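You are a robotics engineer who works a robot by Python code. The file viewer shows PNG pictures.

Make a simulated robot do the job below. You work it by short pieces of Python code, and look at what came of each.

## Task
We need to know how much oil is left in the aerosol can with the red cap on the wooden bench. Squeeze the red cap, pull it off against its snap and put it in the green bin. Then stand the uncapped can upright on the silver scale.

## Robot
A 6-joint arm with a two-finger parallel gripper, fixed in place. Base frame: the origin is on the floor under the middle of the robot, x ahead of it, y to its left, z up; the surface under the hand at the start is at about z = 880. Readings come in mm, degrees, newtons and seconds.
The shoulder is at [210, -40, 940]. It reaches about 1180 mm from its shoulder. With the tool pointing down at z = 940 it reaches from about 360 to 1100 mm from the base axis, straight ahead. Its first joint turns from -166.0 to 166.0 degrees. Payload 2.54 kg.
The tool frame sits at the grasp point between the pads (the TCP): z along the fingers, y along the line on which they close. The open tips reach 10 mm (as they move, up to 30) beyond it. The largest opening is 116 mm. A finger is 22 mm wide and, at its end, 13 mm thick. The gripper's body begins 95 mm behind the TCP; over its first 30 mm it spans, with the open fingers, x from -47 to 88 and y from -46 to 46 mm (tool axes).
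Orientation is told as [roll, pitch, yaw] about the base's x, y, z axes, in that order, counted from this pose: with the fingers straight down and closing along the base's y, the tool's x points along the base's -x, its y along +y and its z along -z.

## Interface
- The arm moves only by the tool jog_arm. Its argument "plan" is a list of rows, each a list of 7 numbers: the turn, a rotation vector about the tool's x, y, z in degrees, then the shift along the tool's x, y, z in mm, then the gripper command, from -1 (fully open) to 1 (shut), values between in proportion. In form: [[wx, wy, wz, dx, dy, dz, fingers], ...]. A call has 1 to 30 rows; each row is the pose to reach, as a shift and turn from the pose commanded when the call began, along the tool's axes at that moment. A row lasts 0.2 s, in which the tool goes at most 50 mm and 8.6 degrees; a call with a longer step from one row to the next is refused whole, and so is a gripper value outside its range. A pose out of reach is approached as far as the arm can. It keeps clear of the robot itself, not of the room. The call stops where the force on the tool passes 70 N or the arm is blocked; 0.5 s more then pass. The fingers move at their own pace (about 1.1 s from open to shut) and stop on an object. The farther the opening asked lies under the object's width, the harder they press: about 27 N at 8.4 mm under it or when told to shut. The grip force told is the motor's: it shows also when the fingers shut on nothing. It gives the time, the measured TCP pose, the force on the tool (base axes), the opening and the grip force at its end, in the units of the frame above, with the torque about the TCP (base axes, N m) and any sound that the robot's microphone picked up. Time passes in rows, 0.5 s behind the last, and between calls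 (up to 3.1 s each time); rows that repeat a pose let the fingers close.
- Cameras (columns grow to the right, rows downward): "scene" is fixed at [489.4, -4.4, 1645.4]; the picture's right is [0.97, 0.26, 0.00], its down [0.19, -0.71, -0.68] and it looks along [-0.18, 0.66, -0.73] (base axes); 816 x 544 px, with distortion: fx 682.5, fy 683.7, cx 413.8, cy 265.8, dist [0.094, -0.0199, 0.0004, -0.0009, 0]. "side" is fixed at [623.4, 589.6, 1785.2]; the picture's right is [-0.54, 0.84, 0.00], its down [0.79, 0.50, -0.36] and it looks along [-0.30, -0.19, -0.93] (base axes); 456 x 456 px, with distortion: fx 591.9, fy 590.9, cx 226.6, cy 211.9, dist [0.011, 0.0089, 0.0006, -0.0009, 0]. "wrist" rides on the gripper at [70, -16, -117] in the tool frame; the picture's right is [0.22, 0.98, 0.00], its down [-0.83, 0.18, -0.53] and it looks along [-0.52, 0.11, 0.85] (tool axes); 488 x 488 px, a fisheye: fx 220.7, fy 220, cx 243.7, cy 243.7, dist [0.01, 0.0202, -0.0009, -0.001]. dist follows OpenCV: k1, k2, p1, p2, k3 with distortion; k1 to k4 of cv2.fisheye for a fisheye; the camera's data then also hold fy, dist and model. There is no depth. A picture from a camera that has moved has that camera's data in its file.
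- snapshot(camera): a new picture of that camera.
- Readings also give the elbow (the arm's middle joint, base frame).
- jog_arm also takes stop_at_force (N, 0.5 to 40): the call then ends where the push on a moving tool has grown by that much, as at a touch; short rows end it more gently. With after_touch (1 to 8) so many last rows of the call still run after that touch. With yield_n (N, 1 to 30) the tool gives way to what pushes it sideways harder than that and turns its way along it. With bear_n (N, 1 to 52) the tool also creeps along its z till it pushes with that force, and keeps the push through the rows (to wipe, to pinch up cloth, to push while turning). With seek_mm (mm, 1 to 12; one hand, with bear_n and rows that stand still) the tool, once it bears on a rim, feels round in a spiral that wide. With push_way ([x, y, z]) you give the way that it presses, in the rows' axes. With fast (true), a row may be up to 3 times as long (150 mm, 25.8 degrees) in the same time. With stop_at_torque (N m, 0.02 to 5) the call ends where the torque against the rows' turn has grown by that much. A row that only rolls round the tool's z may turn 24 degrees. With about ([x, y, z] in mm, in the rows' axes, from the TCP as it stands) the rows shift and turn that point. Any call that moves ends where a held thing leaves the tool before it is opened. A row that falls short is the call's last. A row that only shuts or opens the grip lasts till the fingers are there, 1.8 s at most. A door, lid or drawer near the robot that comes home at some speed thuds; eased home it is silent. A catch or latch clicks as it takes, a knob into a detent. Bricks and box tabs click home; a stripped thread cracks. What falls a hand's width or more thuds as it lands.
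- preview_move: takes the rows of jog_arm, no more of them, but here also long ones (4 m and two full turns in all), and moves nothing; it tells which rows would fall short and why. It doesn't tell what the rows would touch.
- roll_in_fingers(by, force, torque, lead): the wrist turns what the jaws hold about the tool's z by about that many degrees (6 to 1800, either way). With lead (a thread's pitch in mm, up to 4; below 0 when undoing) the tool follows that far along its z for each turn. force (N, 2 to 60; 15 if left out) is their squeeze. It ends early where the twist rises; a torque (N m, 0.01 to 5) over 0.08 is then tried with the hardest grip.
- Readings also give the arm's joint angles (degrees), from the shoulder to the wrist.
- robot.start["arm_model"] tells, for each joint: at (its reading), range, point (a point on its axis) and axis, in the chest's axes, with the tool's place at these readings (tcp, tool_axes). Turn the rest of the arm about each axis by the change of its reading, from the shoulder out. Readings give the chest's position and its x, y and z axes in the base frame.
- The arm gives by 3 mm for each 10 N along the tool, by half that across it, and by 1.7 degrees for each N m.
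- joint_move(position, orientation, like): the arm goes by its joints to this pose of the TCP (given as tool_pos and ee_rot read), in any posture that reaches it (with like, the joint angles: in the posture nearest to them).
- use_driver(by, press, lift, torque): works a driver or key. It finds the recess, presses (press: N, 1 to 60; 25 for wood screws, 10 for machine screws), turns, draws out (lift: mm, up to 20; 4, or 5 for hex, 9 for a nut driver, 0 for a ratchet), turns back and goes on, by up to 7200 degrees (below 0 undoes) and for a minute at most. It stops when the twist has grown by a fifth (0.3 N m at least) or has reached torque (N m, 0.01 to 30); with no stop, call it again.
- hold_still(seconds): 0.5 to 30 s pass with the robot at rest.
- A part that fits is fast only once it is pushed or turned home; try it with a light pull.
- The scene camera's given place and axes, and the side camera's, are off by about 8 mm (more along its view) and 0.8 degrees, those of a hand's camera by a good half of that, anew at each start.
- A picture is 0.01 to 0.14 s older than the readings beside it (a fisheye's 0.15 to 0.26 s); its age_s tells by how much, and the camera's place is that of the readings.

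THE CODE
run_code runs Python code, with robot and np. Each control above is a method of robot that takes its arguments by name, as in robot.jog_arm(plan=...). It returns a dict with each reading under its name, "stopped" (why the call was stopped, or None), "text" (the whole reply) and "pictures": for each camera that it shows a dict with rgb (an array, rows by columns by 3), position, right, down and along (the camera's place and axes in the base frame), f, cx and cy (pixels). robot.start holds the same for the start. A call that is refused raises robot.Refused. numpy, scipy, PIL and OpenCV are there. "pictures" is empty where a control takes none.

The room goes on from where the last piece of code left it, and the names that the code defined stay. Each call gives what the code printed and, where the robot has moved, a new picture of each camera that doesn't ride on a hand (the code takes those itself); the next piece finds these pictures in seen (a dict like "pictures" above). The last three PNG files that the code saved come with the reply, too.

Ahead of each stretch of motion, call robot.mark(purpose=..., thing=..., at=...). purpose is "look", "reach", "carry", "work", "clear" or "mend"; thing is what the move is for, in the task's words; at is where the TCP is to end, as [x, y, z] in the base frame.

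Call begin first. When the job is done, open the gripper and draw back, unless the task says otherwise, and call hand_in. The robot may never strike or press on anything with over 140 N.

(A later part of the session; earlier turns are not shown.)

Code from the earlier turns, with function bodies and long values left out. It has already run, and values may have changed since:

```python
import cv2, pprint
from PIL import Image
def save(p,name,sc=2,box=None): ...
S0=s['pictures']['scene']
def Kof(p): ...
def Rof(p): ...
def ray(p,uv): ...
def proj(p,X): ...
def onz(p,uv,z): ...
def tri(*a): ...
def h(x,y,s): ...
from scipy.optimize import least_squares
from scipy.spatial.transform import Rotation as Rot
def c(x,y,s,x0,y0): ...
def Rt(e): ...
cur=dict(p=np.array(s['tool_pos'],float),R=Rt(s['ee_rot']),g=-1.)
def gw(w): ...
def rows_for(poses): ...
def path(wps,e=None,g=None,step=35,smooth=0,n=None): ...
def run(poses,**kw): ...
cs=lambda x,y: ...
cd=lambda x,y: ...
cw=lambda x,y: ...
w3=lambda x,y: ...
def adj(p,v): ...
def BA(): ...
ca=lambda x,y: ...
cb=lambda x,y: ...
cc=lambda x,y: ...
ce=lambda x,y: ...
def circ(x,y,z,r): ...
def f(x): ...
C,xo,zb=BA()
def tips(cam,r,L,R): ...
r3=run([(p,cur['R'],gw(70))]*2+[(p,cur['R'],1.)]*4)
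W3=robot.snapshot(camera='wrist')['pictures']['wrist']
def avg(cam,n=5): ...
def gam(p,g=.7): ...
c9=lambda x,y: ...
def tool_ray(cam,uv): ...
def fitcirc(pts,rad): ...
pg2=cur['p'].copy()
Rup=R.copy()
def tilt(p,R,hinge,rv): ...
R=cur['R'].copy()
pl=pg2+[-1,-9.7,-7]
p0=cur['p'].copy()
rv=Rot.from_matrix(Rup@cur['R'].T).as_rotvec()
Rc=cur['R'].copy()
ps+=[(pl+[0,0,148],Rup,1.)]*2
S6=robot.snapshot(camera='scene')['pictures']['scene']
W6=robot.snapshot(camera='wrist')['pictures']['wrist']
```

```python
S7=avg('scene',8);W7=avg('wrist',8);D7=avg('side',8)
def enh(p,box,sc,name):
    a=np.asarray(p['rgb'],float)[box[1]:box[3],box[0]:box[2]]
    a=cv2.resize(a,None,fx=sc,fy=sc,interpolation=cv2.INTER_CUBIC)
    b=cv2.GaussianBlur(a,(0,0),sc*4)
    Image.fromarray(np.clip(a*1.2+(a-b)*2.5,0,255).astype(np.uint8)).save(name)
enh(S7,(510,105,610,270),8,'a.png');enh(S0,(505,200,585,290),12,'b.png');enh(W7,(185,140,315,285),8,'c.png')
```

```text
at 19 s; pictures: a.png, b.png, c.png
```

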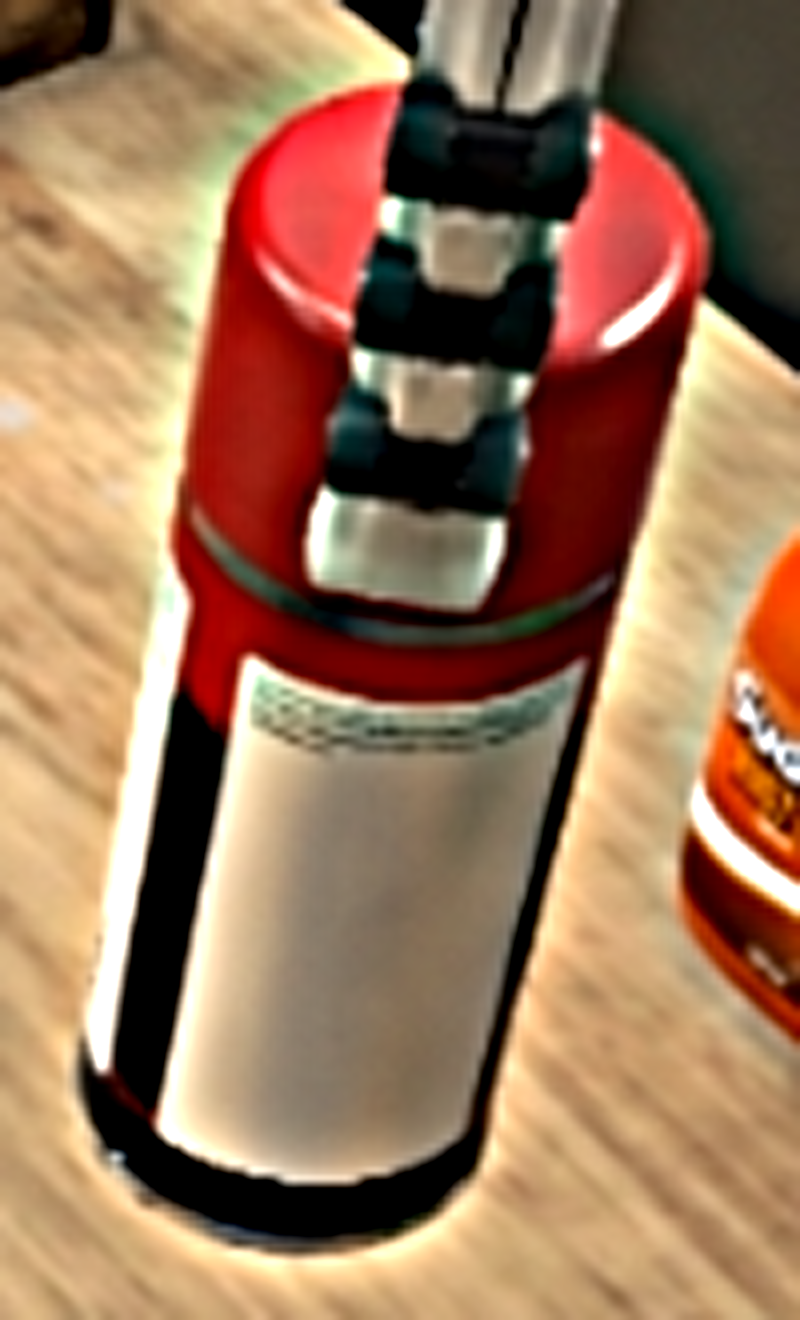

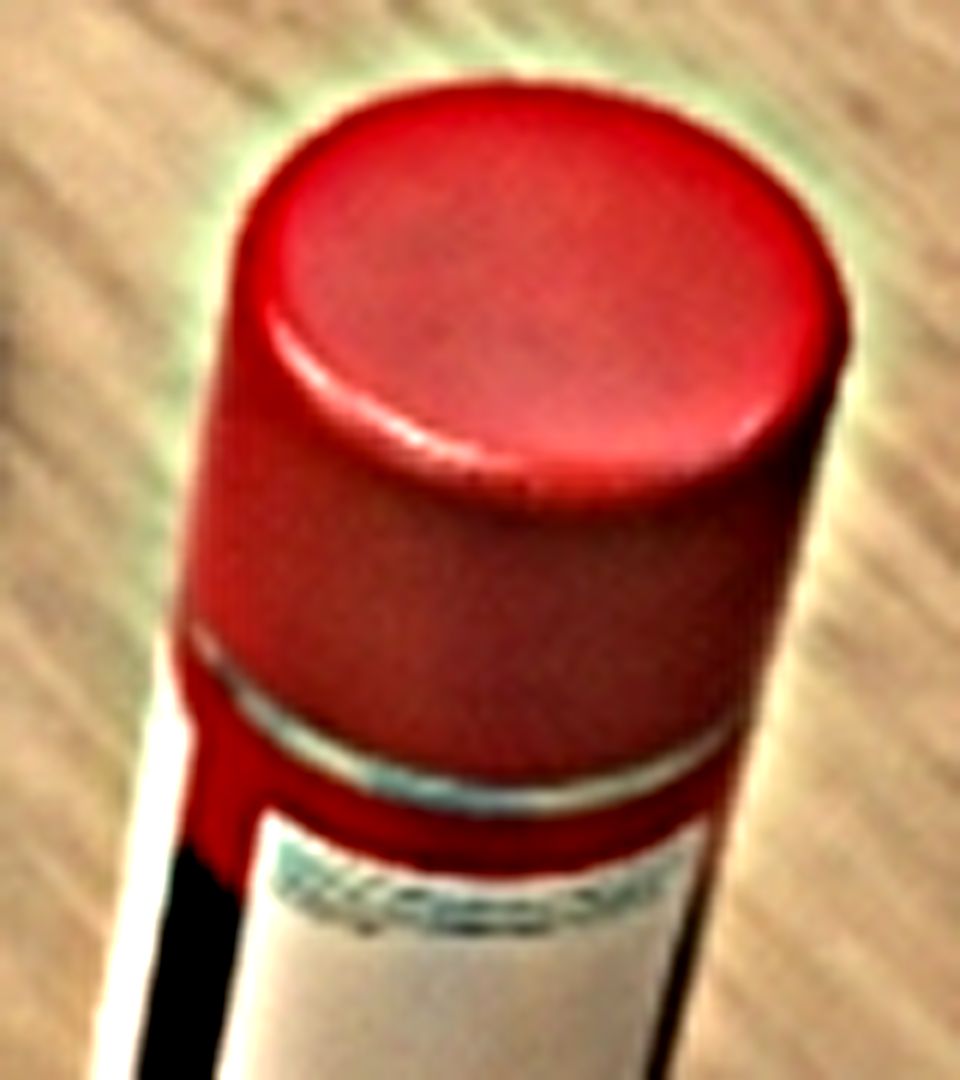

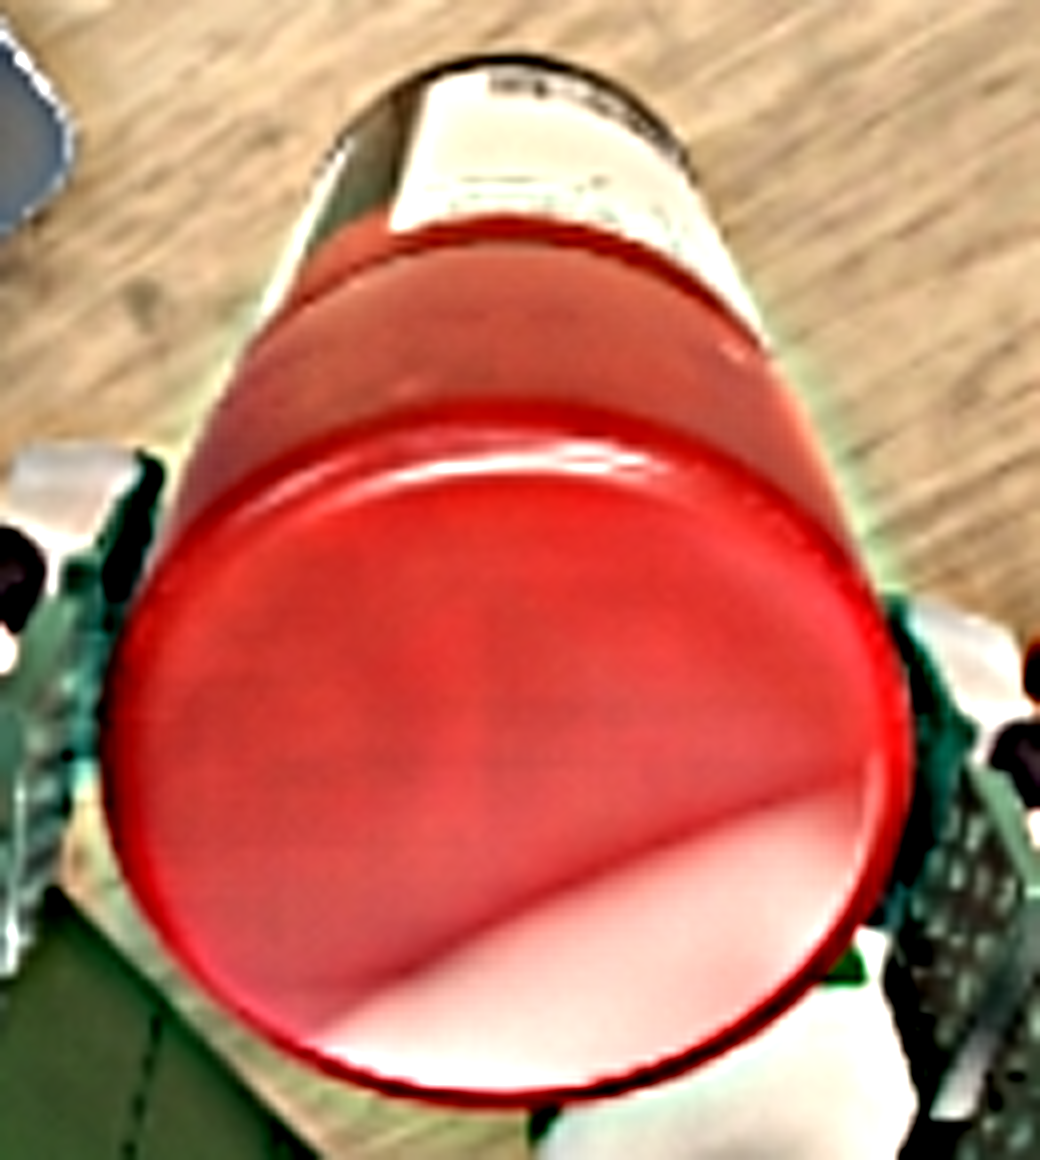

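```python
robot.mark(purpose='mend',thing='aerosol can',at=[496.5,637.5,1055])
ps=path([pg2+[0,0,4]],step=35)
ps+=[(pg2+[0,0,4],Rup,gw(61.5))]*2
r12=run(ps)
S6=robot.snapshot(camera='scene')['pictures']['scene'];save(S6,'a.png',5,(480,150,620,340))
```

```text
time_s: 21.1
tool_pos: [496.8, 637.4, 1055.2]
ee_rot: [0.2, 0.2, -0.1]
contact_force: [1.1, 0.0, -2.5]
mean force: [-0.07, 0.28, -3.43]
torque: [-0.01, -0.02, 0.01]
width: 66.1
gripper_force: 11.8
joint angles: [-67.0, 32.3, 0.0, 92.1, 0.2, 89.7, 67.1]
elbow: [303.2, 177.7, 1317.1]
joints allow a turn about the tool's z of: [100.0, -240.0]
chest position: [211.5, 1.2, 939.7]
chest axes: [[1.0, 0.0, -0.0007], [0.0, 1.0, -0.0018], [0.0007, 0.0018, 1.0]]
at 21 s; pictures: scene, side, a.png
```

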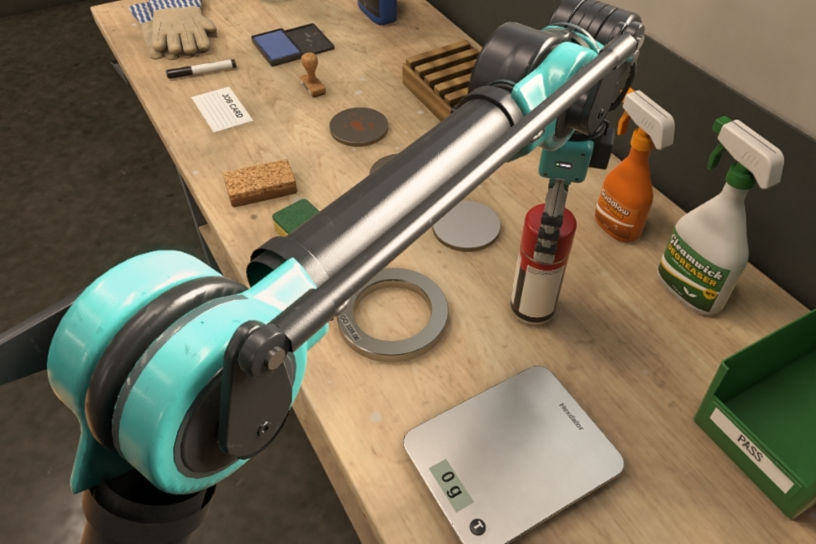

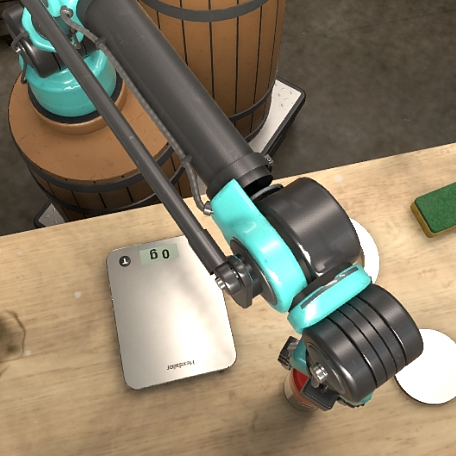

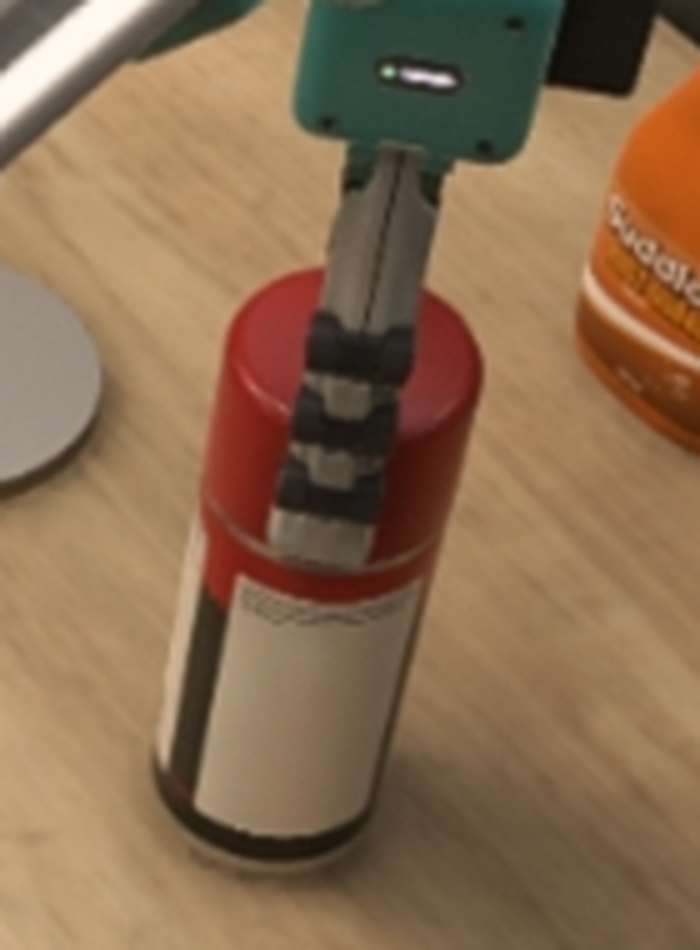

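```python
az=67.;eP=[0,-35,az];RP=Rt(eP)
canxy=np.array([497.3,639.5])
entry=np.array([*canxy,1011.8]);tcpP=entry-RP@np.array([-4,0,27.6]);print(tcpP)
off=np.array([1.0,1.2,-1.5])
robot.mark(purpose='mend',thing='red cap',at=tcpP.round(1).tolist())
r13=run([(pg2+[0,0,1],Rup,gw(61.5)),(pg2,Rup,gw(61.5)),(pg2,Rup,gw(92))])
ps=path([tcpP+off],e=eP,g=gw(92))
ps=ps[:-2]+[(p,R,gw(80)) for p,R,g in ps[-2:]]
pv=robot.preview_move(plan=rows_for(ps))['text'];print(pv)
if pv.startswith('every'):
    r14=run(ps)
    S8=avg('scene',3);save(S8,'a.png',5,(440,150,620,340))
    W8=avg('wrist',3);save(W8,'w.png',6,(130,80,370,310))
```

```text
[ 489.83417615  621.91162121 1032.11429068]
time_s: 22.6
tool_pos: [496.8, 637.7, 1051.8]
ee_rot: [0.1, -0.1, -0.1]
contact_force: [-0.1, 0.4, 0.0]
torque: [-0.01, -0.02, 0.0]
width: 92.1
gripper_force: 0.1
joint angles: [-67.1, 32.4, 0.0, 92.6, 0.0, 89.7, 67.2]
elbow: [303.2, 177.7, 1317.1]
joints allow a turn about the tool's z of: [100.0, -240.0]
chest position: [211.4, 1.1, 939.8]
chest axes: [[1.0, 0.0, -0.0007], [0.0, 1.0, -0.0017], [0.0007, 0.0017, 1.0]]
every row is in reach
time_s: 25.9
tool_pos: [489.9, 622.0, 1032.5]
ee_rot: [0.3, -35.1, 66.8]
contact_force: [-0.1, 0.3, 0.6]
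torque: [0.0, 0.0, -0.01]
width: 79.9
gripper_force: 0.1
joint angles: [-67.1, 13.8, 0.0, 110.4, 0.1, 54.9, 0.2]
elbow: [251.9, 57.2, 1372.7]
joints allow a turn about the tool's z of: [170.0, -170.0]
chest position: [211.4, 0.6, 939.8]
chest axes: [[1.0, 0.0, -0.0006], [0.0, 1.0, -0.0011], [0.0006, 0.0011, 1.0]]
at 26 s; pictures: scene, side, a.png, w.png
```

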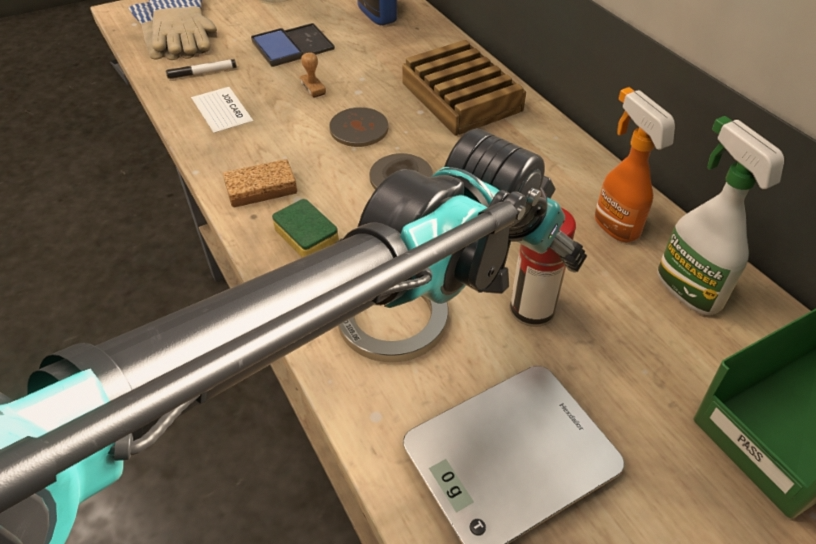

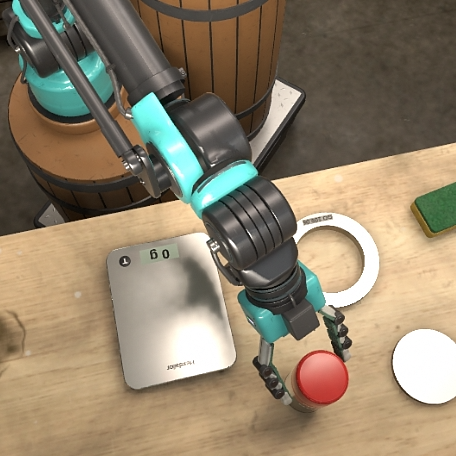

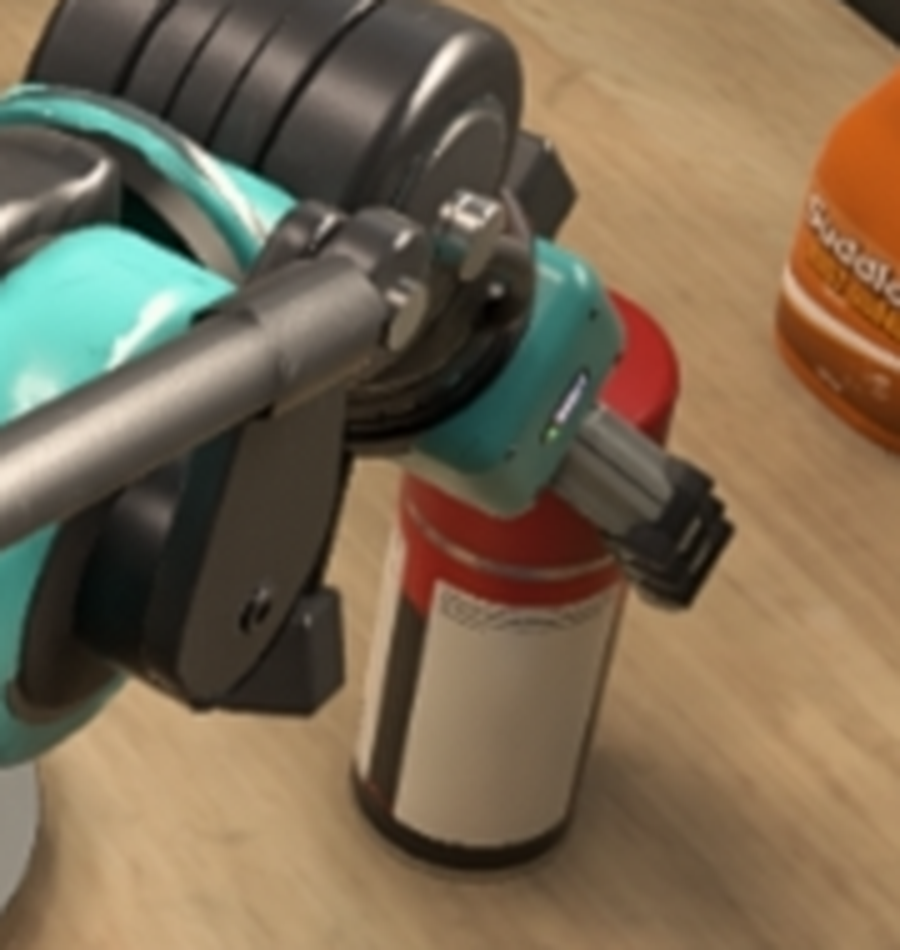

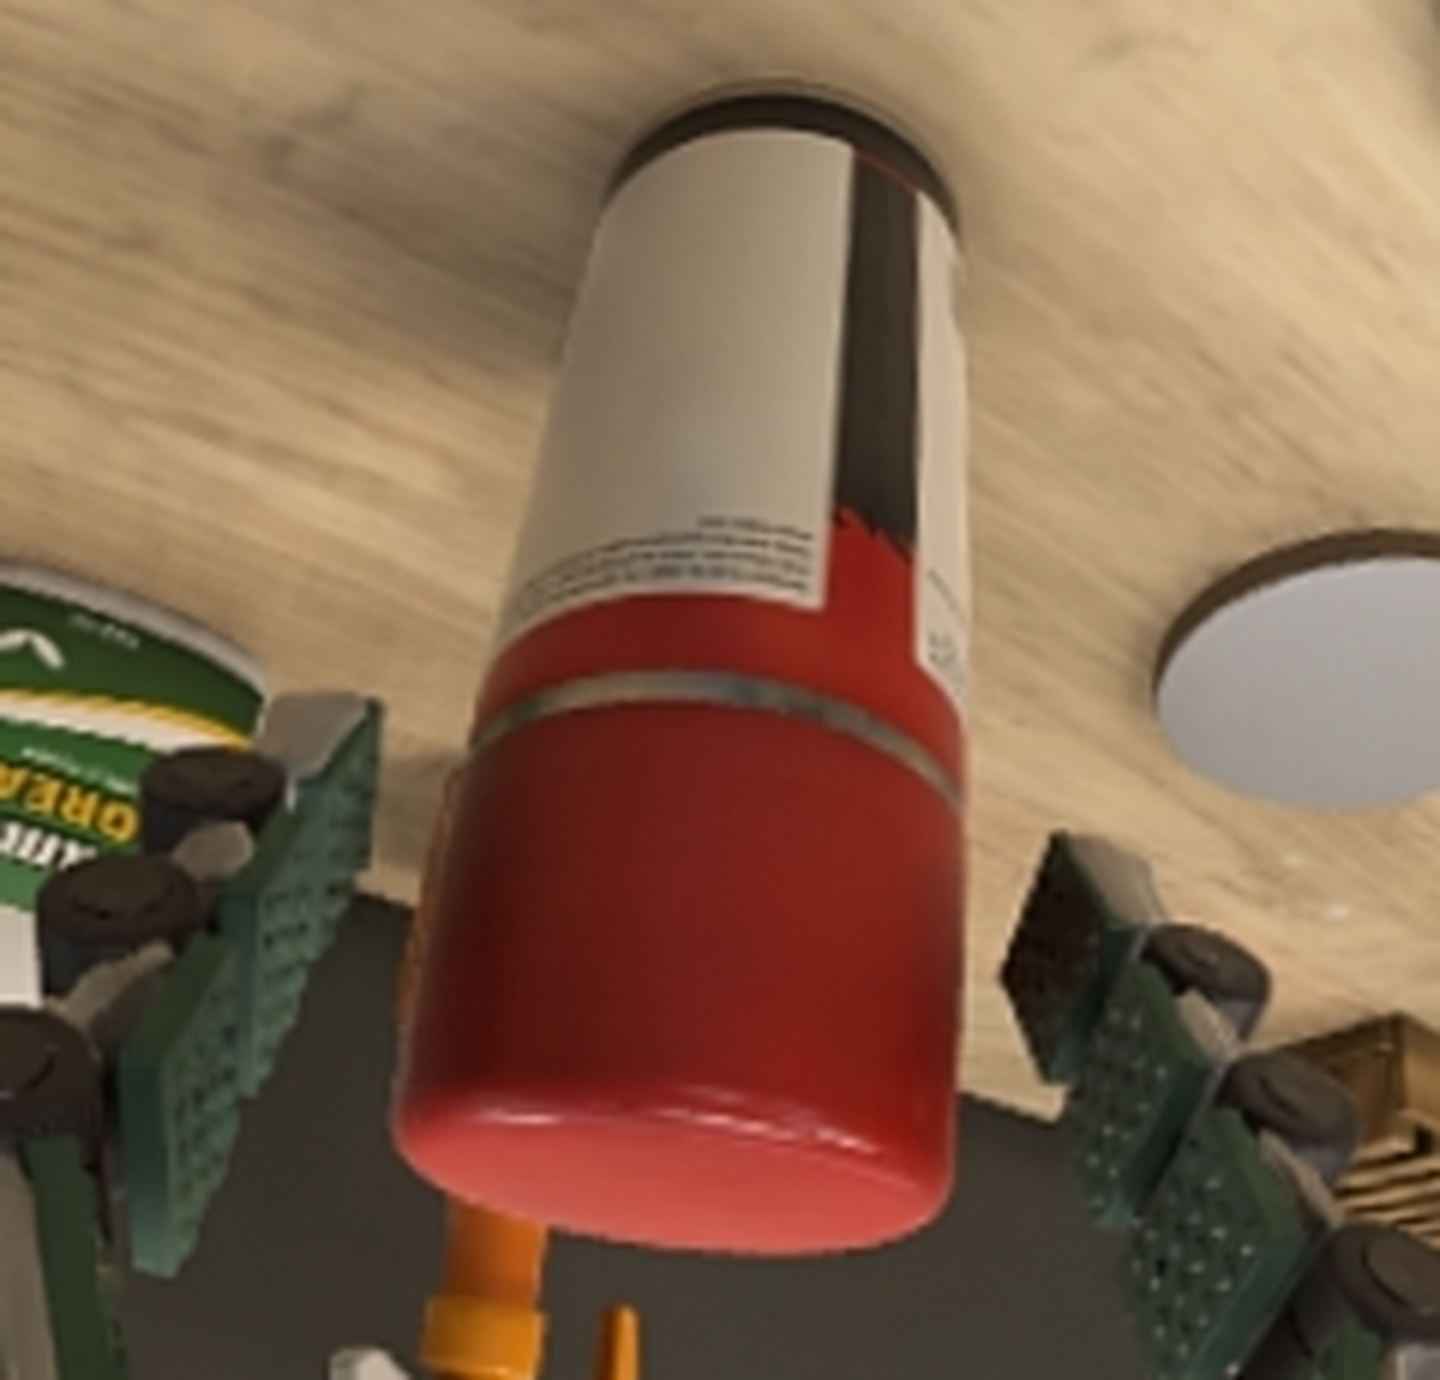

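```python
Wc=adj(W8,xo[12:18]);c6=lambda x,y:c(x,y,6,130,80)
tips(Wc,r14,c6(383,703),c6(1053,833));tips(Wc,r14,c6(372,835),c6(1002,975))
rim=[(472,757),(520,730),(600,704),(680,698),(760,708),(850,738),(910,770),(955,808)]
sil=[(468,770),(432,930),(405,1060),(964,830),(962,980),(957,1150)]
sil2=[(590,240),(545,430),(495,640),(964,280),(967,480),(967,680)]
def fitcan(cam,conv,rim,sil,sil2,x0):
    def g(x):
        r=[np.linalg.norm(onz(cam,conv(*p),x[2])[:2]-x[:2])-32.8 for p in rim]
        for p in sil2:
            o_,d=ray(cam,conv(*p));n=np.array([-d[1],d[0]]);n/=np.linalg.norm(n);r.append(abs(n@(x[:2]-o_[:2]))-32.7)
        return r
    o=least_squares(g,x0);print(o.x.round(1),o.fun.round(1));return o.x
cf=fitcan(Wc,c6,rim,sil,sil2,[497,640,1007])
```

```text
[ 12.3 -36.   21.9] [12.3 43.9 21.9] mid base [ 487.1  625.9 1007.5]
[ -4.8 -35.6  21.9] [-8.3 44.3 21.9] mid base [ 492.8  640.2 1018.4]
[ 493.7  644.5 1008.1] [ 0.1 -0.6  0.   0.4  0.2 -0.4 -0.2  0.4  1.  -0.2 -0.6  0.2 -0.1 -0.3]
at 26 s; pictures: none, as the robot has not moved
```

```python
u=np.array([np.cos(np.radians(az)),np.sin(np.radians(az)),0]);v=np.array([-u[1],u[0],0])
pg3=cur['p']+4*u+0.8*v+[0,0,1.7]
robot.mark(purpose='work',thing='red cap',at=(pg3-off+[0,0,9]).round(1).tolist())
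r15=run([(pg3,RP,gw(76))]*2+[(pg3,RP,1.)]*3)
W9=avg('wrist',3);save(W9,'b.png',5,(130,80,370,310))
r16=run([(pg3+[0,0,z],RP,1.) for z in (3,6,9)])
W10=avg('wrist',3);save(W10,'w.png',5,(130,80,370,310))
```

```text
time_s: 27.3
tool_pos: [490.7, 626.0, 1034.4]
ee_rot: [-0.1, -35.0, 67.0]
contact_force: [0.3, -0.3, 0.2]
mean force: [-0.05, -0.13, -0.07]
torque: [-0.06, -0.04, -0.06]
width: 66.0
gripper_force: 26.9
joint angles: [-67.3, 14.3, 0.0, 110.0, -0.3, 54.9, 0.4]
elbow: [252.1, 60.6, 1371.3]
joints allow a turn about the tool's z of: [170.0, -170.0]
chest position: [211.4, 0.6, 939.8]
chest axes: [[1.0, 0.0, -0.0006], [0.0, 1.0, -0.0012], [0.0006, 0.0012, 1.0]]
time_s: 28.3
tool_pos: [490.7, 626.1, 1043.7]
ee_rot: [-0.1, -34.8, 66.9]
contact_force: [1.0, 0.2, -2.1]
torque: [-0.08, 0.01, -0.04]
width: 66.0
gripper_force: 26.6
joint angles: [-67.3, 13.9, 0.0, 108.6, -0.3, 55.0, 0.4]
elbow: [249.4, 59.7, 1371.4]
joints allow a turn about the tool's z of: [170.0, -170.0]
chest position: [211.4, 0.7, 939.8]
chest axes: [[1.0, 0.0, -0.0007], [0.0, 1.0, -0.0013], [0.0007, 0.0013, 1.0]]
at 28 s; pictures: scene, side, b.png, w.png
```

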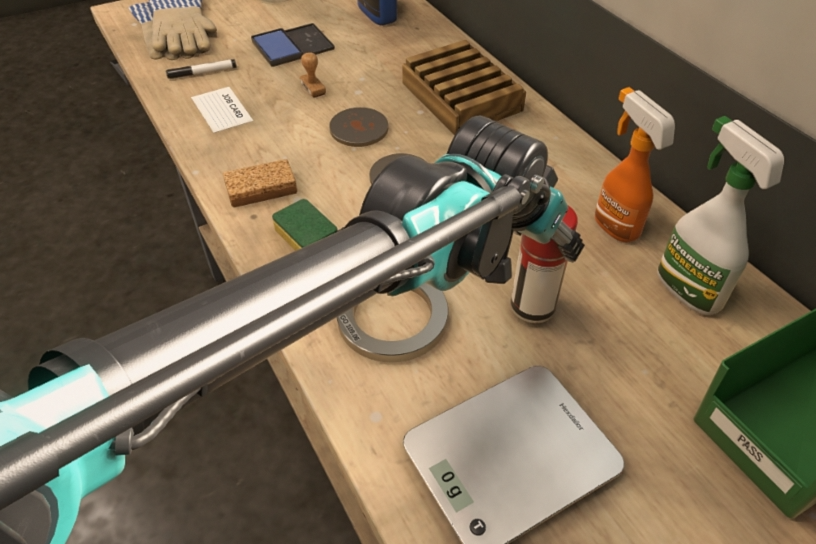

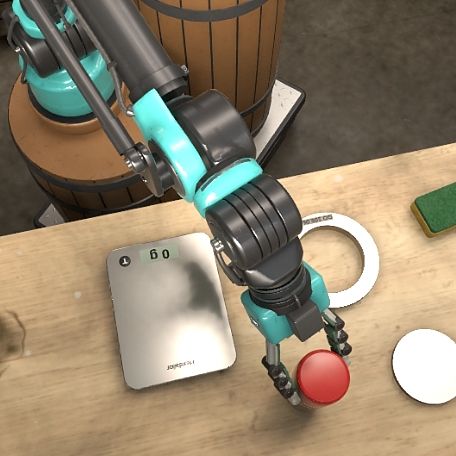

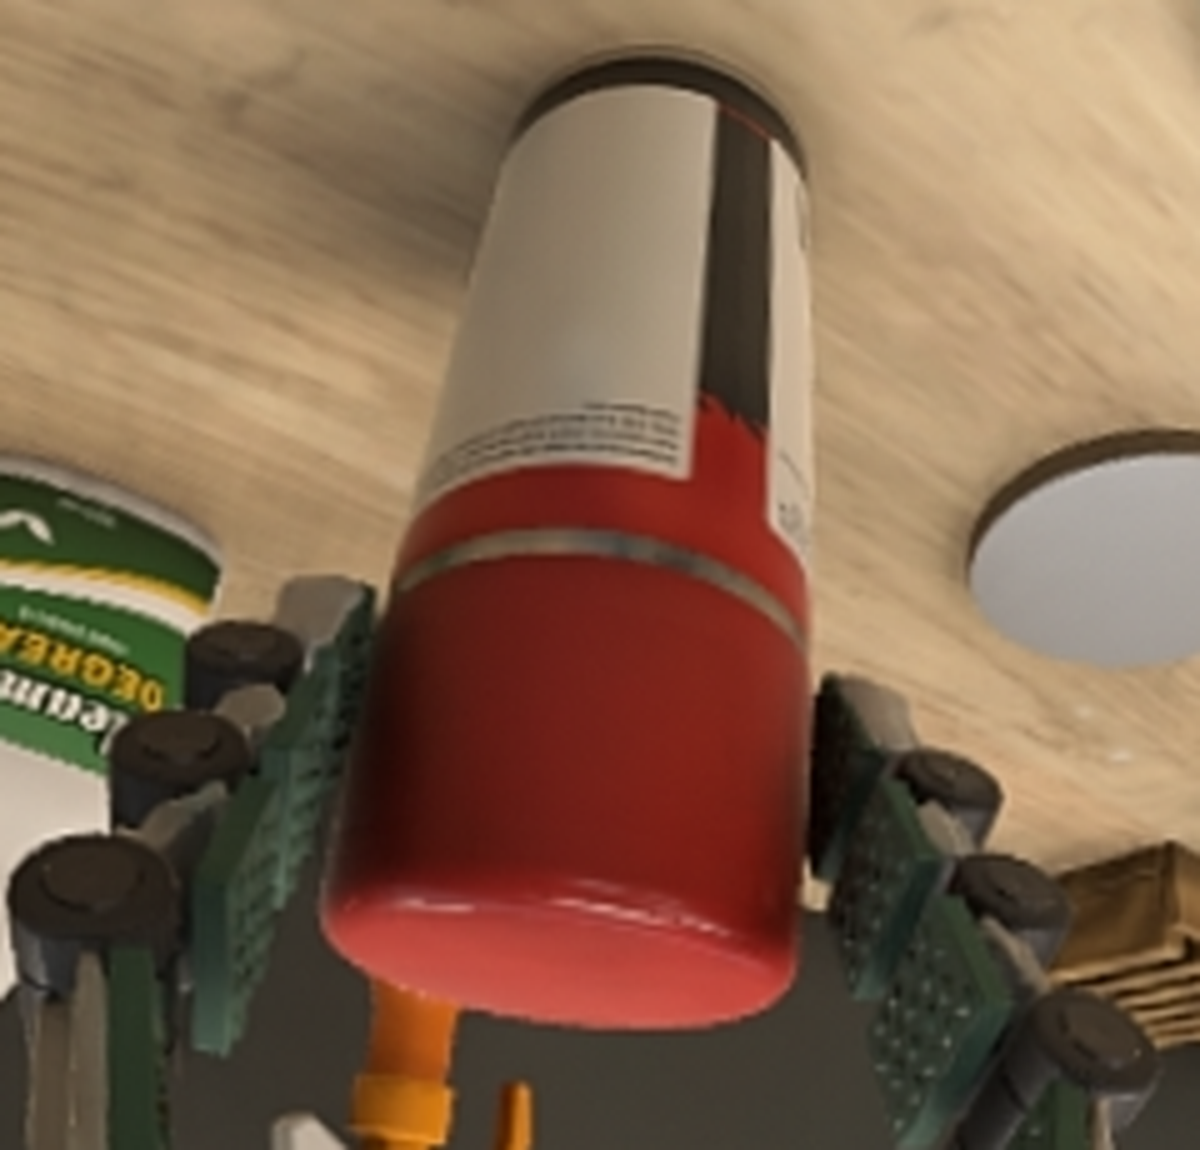

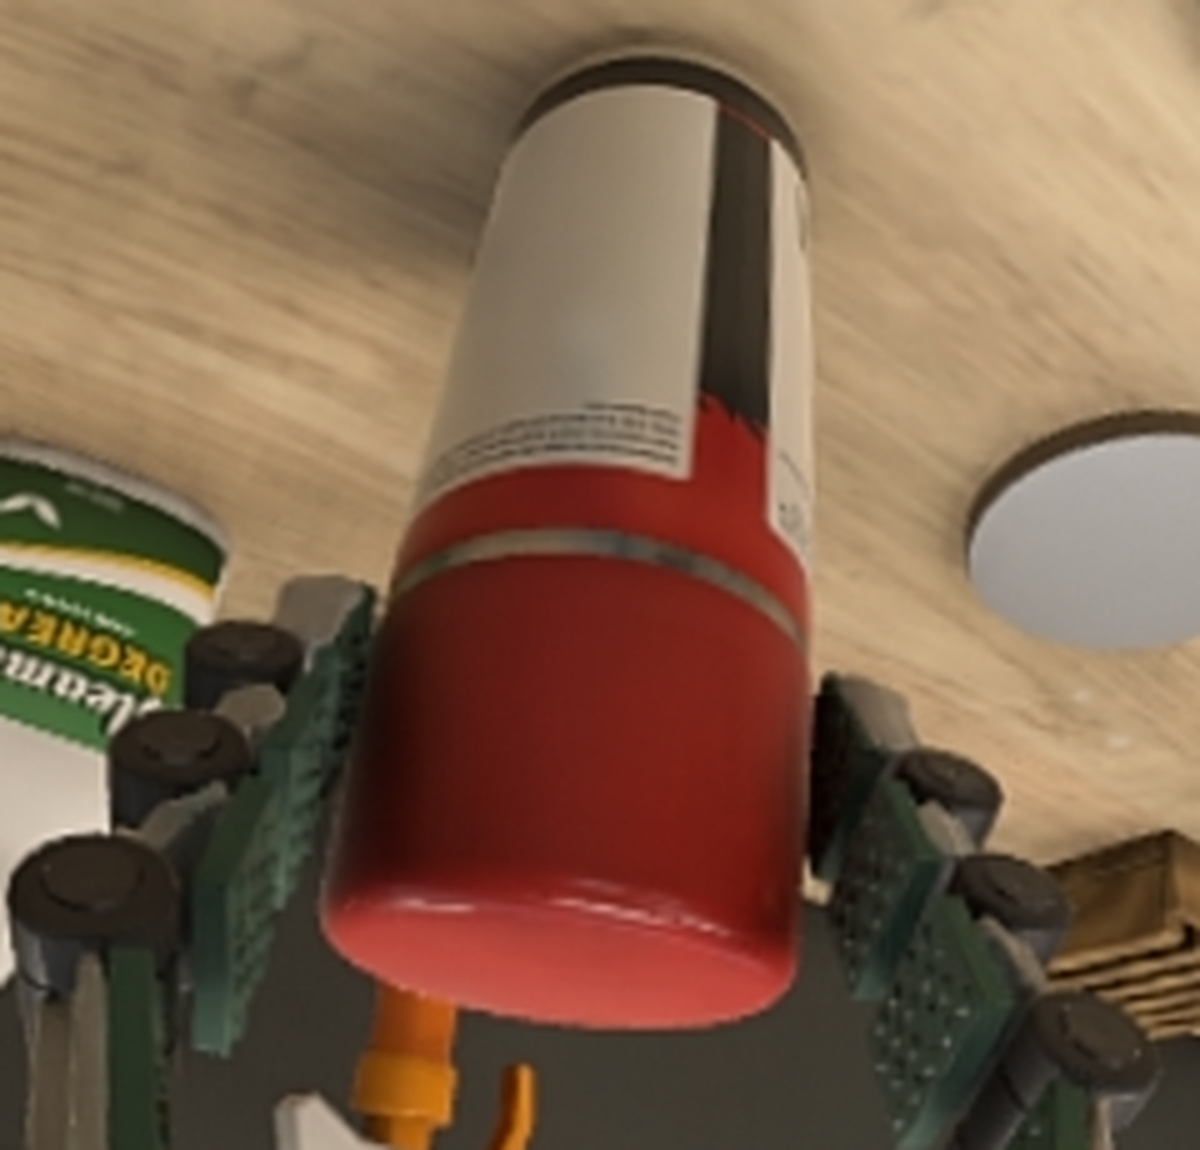

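```python
def toolpt(cam,r,uv,x):
    Rm=Rt(r['ee_rot']);pm=np.array(r['tool_pos']);o_,d=ray(cam,uv);o_=Rm.T@(o_-pm);d=Rm.T@d
    return (o_+d*(x-o_[0])/d[0]-[1.7,3.1,0]).round(1)
Wk=adj(W3,xo[12:18])
for n,uv in dict(L116=w3(230,812),L84=w3(372,772),L66=h(296,512,2),R116=w3(1200,948),R84=w3(1097,885),R66=h(696,575,2)).items(): print(n,toolpt(Wk,r3,uv,14.5))
for n,uv in dict(Lp_lo=(322,540),Lp_hi=(331,680),Rp_lo=(682,592),Rp_hi=(686,710),L3top=(353,511),R3top=(657,566),L3lo=(370,471),R3lo=(635,518)).items(): print(n,toolpt(Wk,r3,h(*uv,2),12))
for n,uv in dict(Lpiv=(300,748),Rpiv=(716,765)).items(): print(n,toolpt(Wk,r3,h(*uv,2),15))
sn=lambda P:np.round([(-P[0]+P[1])/2**.5,(P[0]+P[1])/2**.5],1)
for uv in[(0,709),(700,566),(1368,429)]:
    P=onz(C['D'],h(*uv,3),zb);print('front edge',P.round(1),sn(P))
W7c=adj(W7,xo[12:18])
for n,uv in dict(corner=(38,400),rightedge=(205,578),back=(490,606),back2=(950,350)).items():
    P=onz(W7c,h(*uv,2),zb);print(n,P.round(1),sn(P))
for uv in[(860,5),(1340,400),(1600,600)]:
    P=onz(C['S'],h(*uv,2),zb);print('back edge',P.round(1),sn(P))
save(W10,'w.png',2.5)
```

```text
L116 [ 12.8 -67.5 -68.6]
L84 [ 12.8 -53.  -55.7]
L66 [ 12.8 -44.  -52.1]
R116 [ 12.8  66.3 -68.2]
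R84 [ 12.8  50.9 -56. ]
R66 [ 12.8  42.3 -52.1]
Lp_lo [ 10.3 -37.4 -55.8]
Lp_hi [ 10.3 -27.9 -85.1]
Rp_lo [ 10.3  38.5 -55.5]
Rp_hi [ 10.3  29.  -85.1]
L3top [ 10.3 -33.8 -45.3]
R3top [ 10.3  34.5 -47.6]
L3lo [ 10.3 -33.8 -28.9]
R3lo [ 10.3  34.  -29.3]
Lpiv [ 13.3 -28.9 -97.6]
Rpiv [ 13.3  29.1 -96.9]
front edge [554.1 104.6 878.2] [-317.8  465.8]
front edge [277.4 379.6 878.2] [ 72.3 464.6]
front edge [ -4.5 659.4 878.2] [469.5 463.1]
corner [681.9 -18.8 878.2] [-495.4  468.9]
rightedge [962.3 257.3 878.2] [-498.5  862.4]
back [900.  714.9 878.2] [-130.9 1141.9]
back2 [ 333.6 1272.1  878.2] [ 663.6 1135.4]
back edge [ 124.5 1491.5  878.2] [ 966.6 1142.7]
back edge [677.8 934.3 878.2] [ 181.4 1140. ]
back edge [857.  761.2 878.2] [ -67.8 1144.3]
at 28 s; pictures: w.png
```

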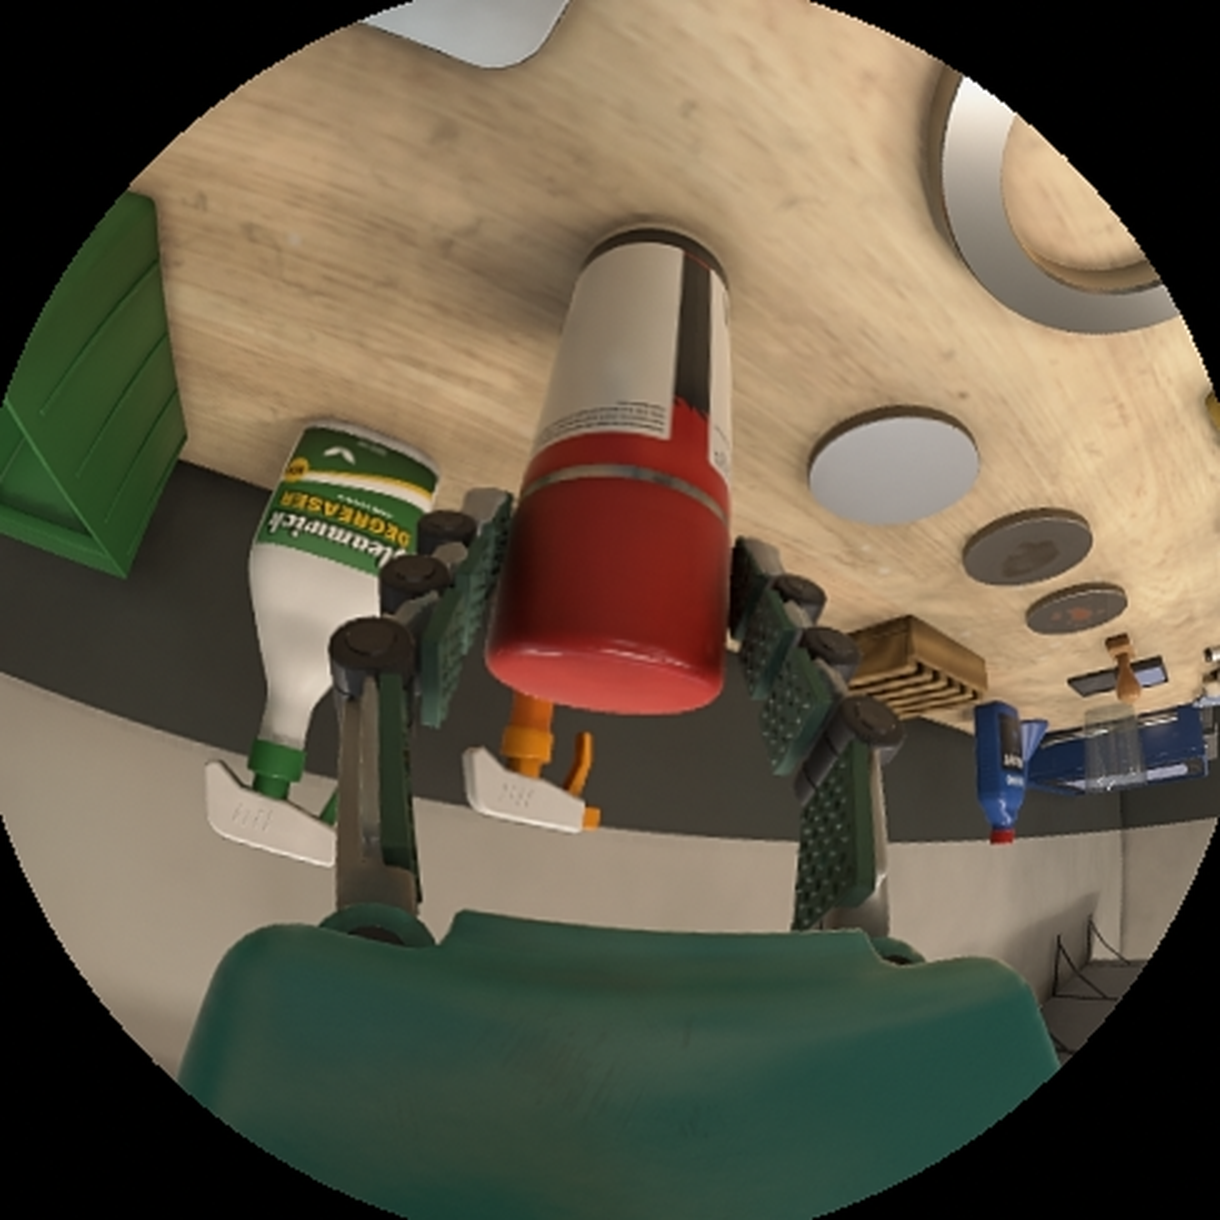

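```python
az2=47.;eH=[0,-89,az2];RH=Rt(eH);u2=np.array([np.cos(np.radians(az2)),np.sin(np.radians(az2)),0]);v2=np.array([-u2[1],u2[0],0])
capc=np.array([498,642,1028.]);tcpH=capc-RH@np.array([0,0,-52]);print(tcpH)
robot.mark(purpose='mend',thing='red cap',at=tcpH.round(1).tolist())
sv=dict(cur)
cur['p']=pg3.copy()
rv=Rot.from_matrix(RH@RP.T).as_rotvec();q0=RP.T@(capc+off-pg3);q1=np.array([0,0,-52.])
n=12;t=(np.arange(n)+.5)/n;vv=np.minimum(1,np.minimum(t,1-t)/.22);uu=np.cumsum(vv)/vv.sum()
ps2=[]
for x in uu:
    R=Rot.from_rotvec(rv*x).as_matrix()@RP;ps2.append((capc+off-R@(q0+(q1-q0)*x),R,gw(88)))
cur.update(sv)
ps=[(pg3+[0,0,z],RP,1.) for z in (4,1,0)]+[(pg3,RP,gw(88))]+ps2
pv=robot.preview_move(plan=rows_for(ps))['text'];print(pv)
if pv.startswith('every'):
    r17=run(ps)
    W11=avg('wrist',3);save(W11,'w.png',2.5)
    D11=avg('side',3);save(D11,'a.png',7,(240,290,400,456))
```

```text
[ 533.4585134   680.02460027 1027.09247487]
every row is in reach
time_s: 32.6
tool_pos: [532.1, 678.9, 1028.3]
ee_rot: [5.7, -88.9, 41.1]
contact_force: [-1.2, 0.1, 0.6]
torque: [-0.02, -0.03, 0.02]
width: 88.0
gripper_force: 0.0
joint angles: [-74.0, 27.5, 0.0, 139.6, -87.8, 27.1, 88.2]
elbow: [266.5, 156.1, 1333.7]
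joints allow a turn about the tool's z of: [80.0, -260.0]
chest position: [211.3, 0.8, 939.8]
chest axes: [[1.0, 0.0, -0.0006], [0.0, 1.0, -0.0014], [0.0006, 0.0014, 1.0]]
at 33 s; pictures: scene, side, w.png, a.png
```

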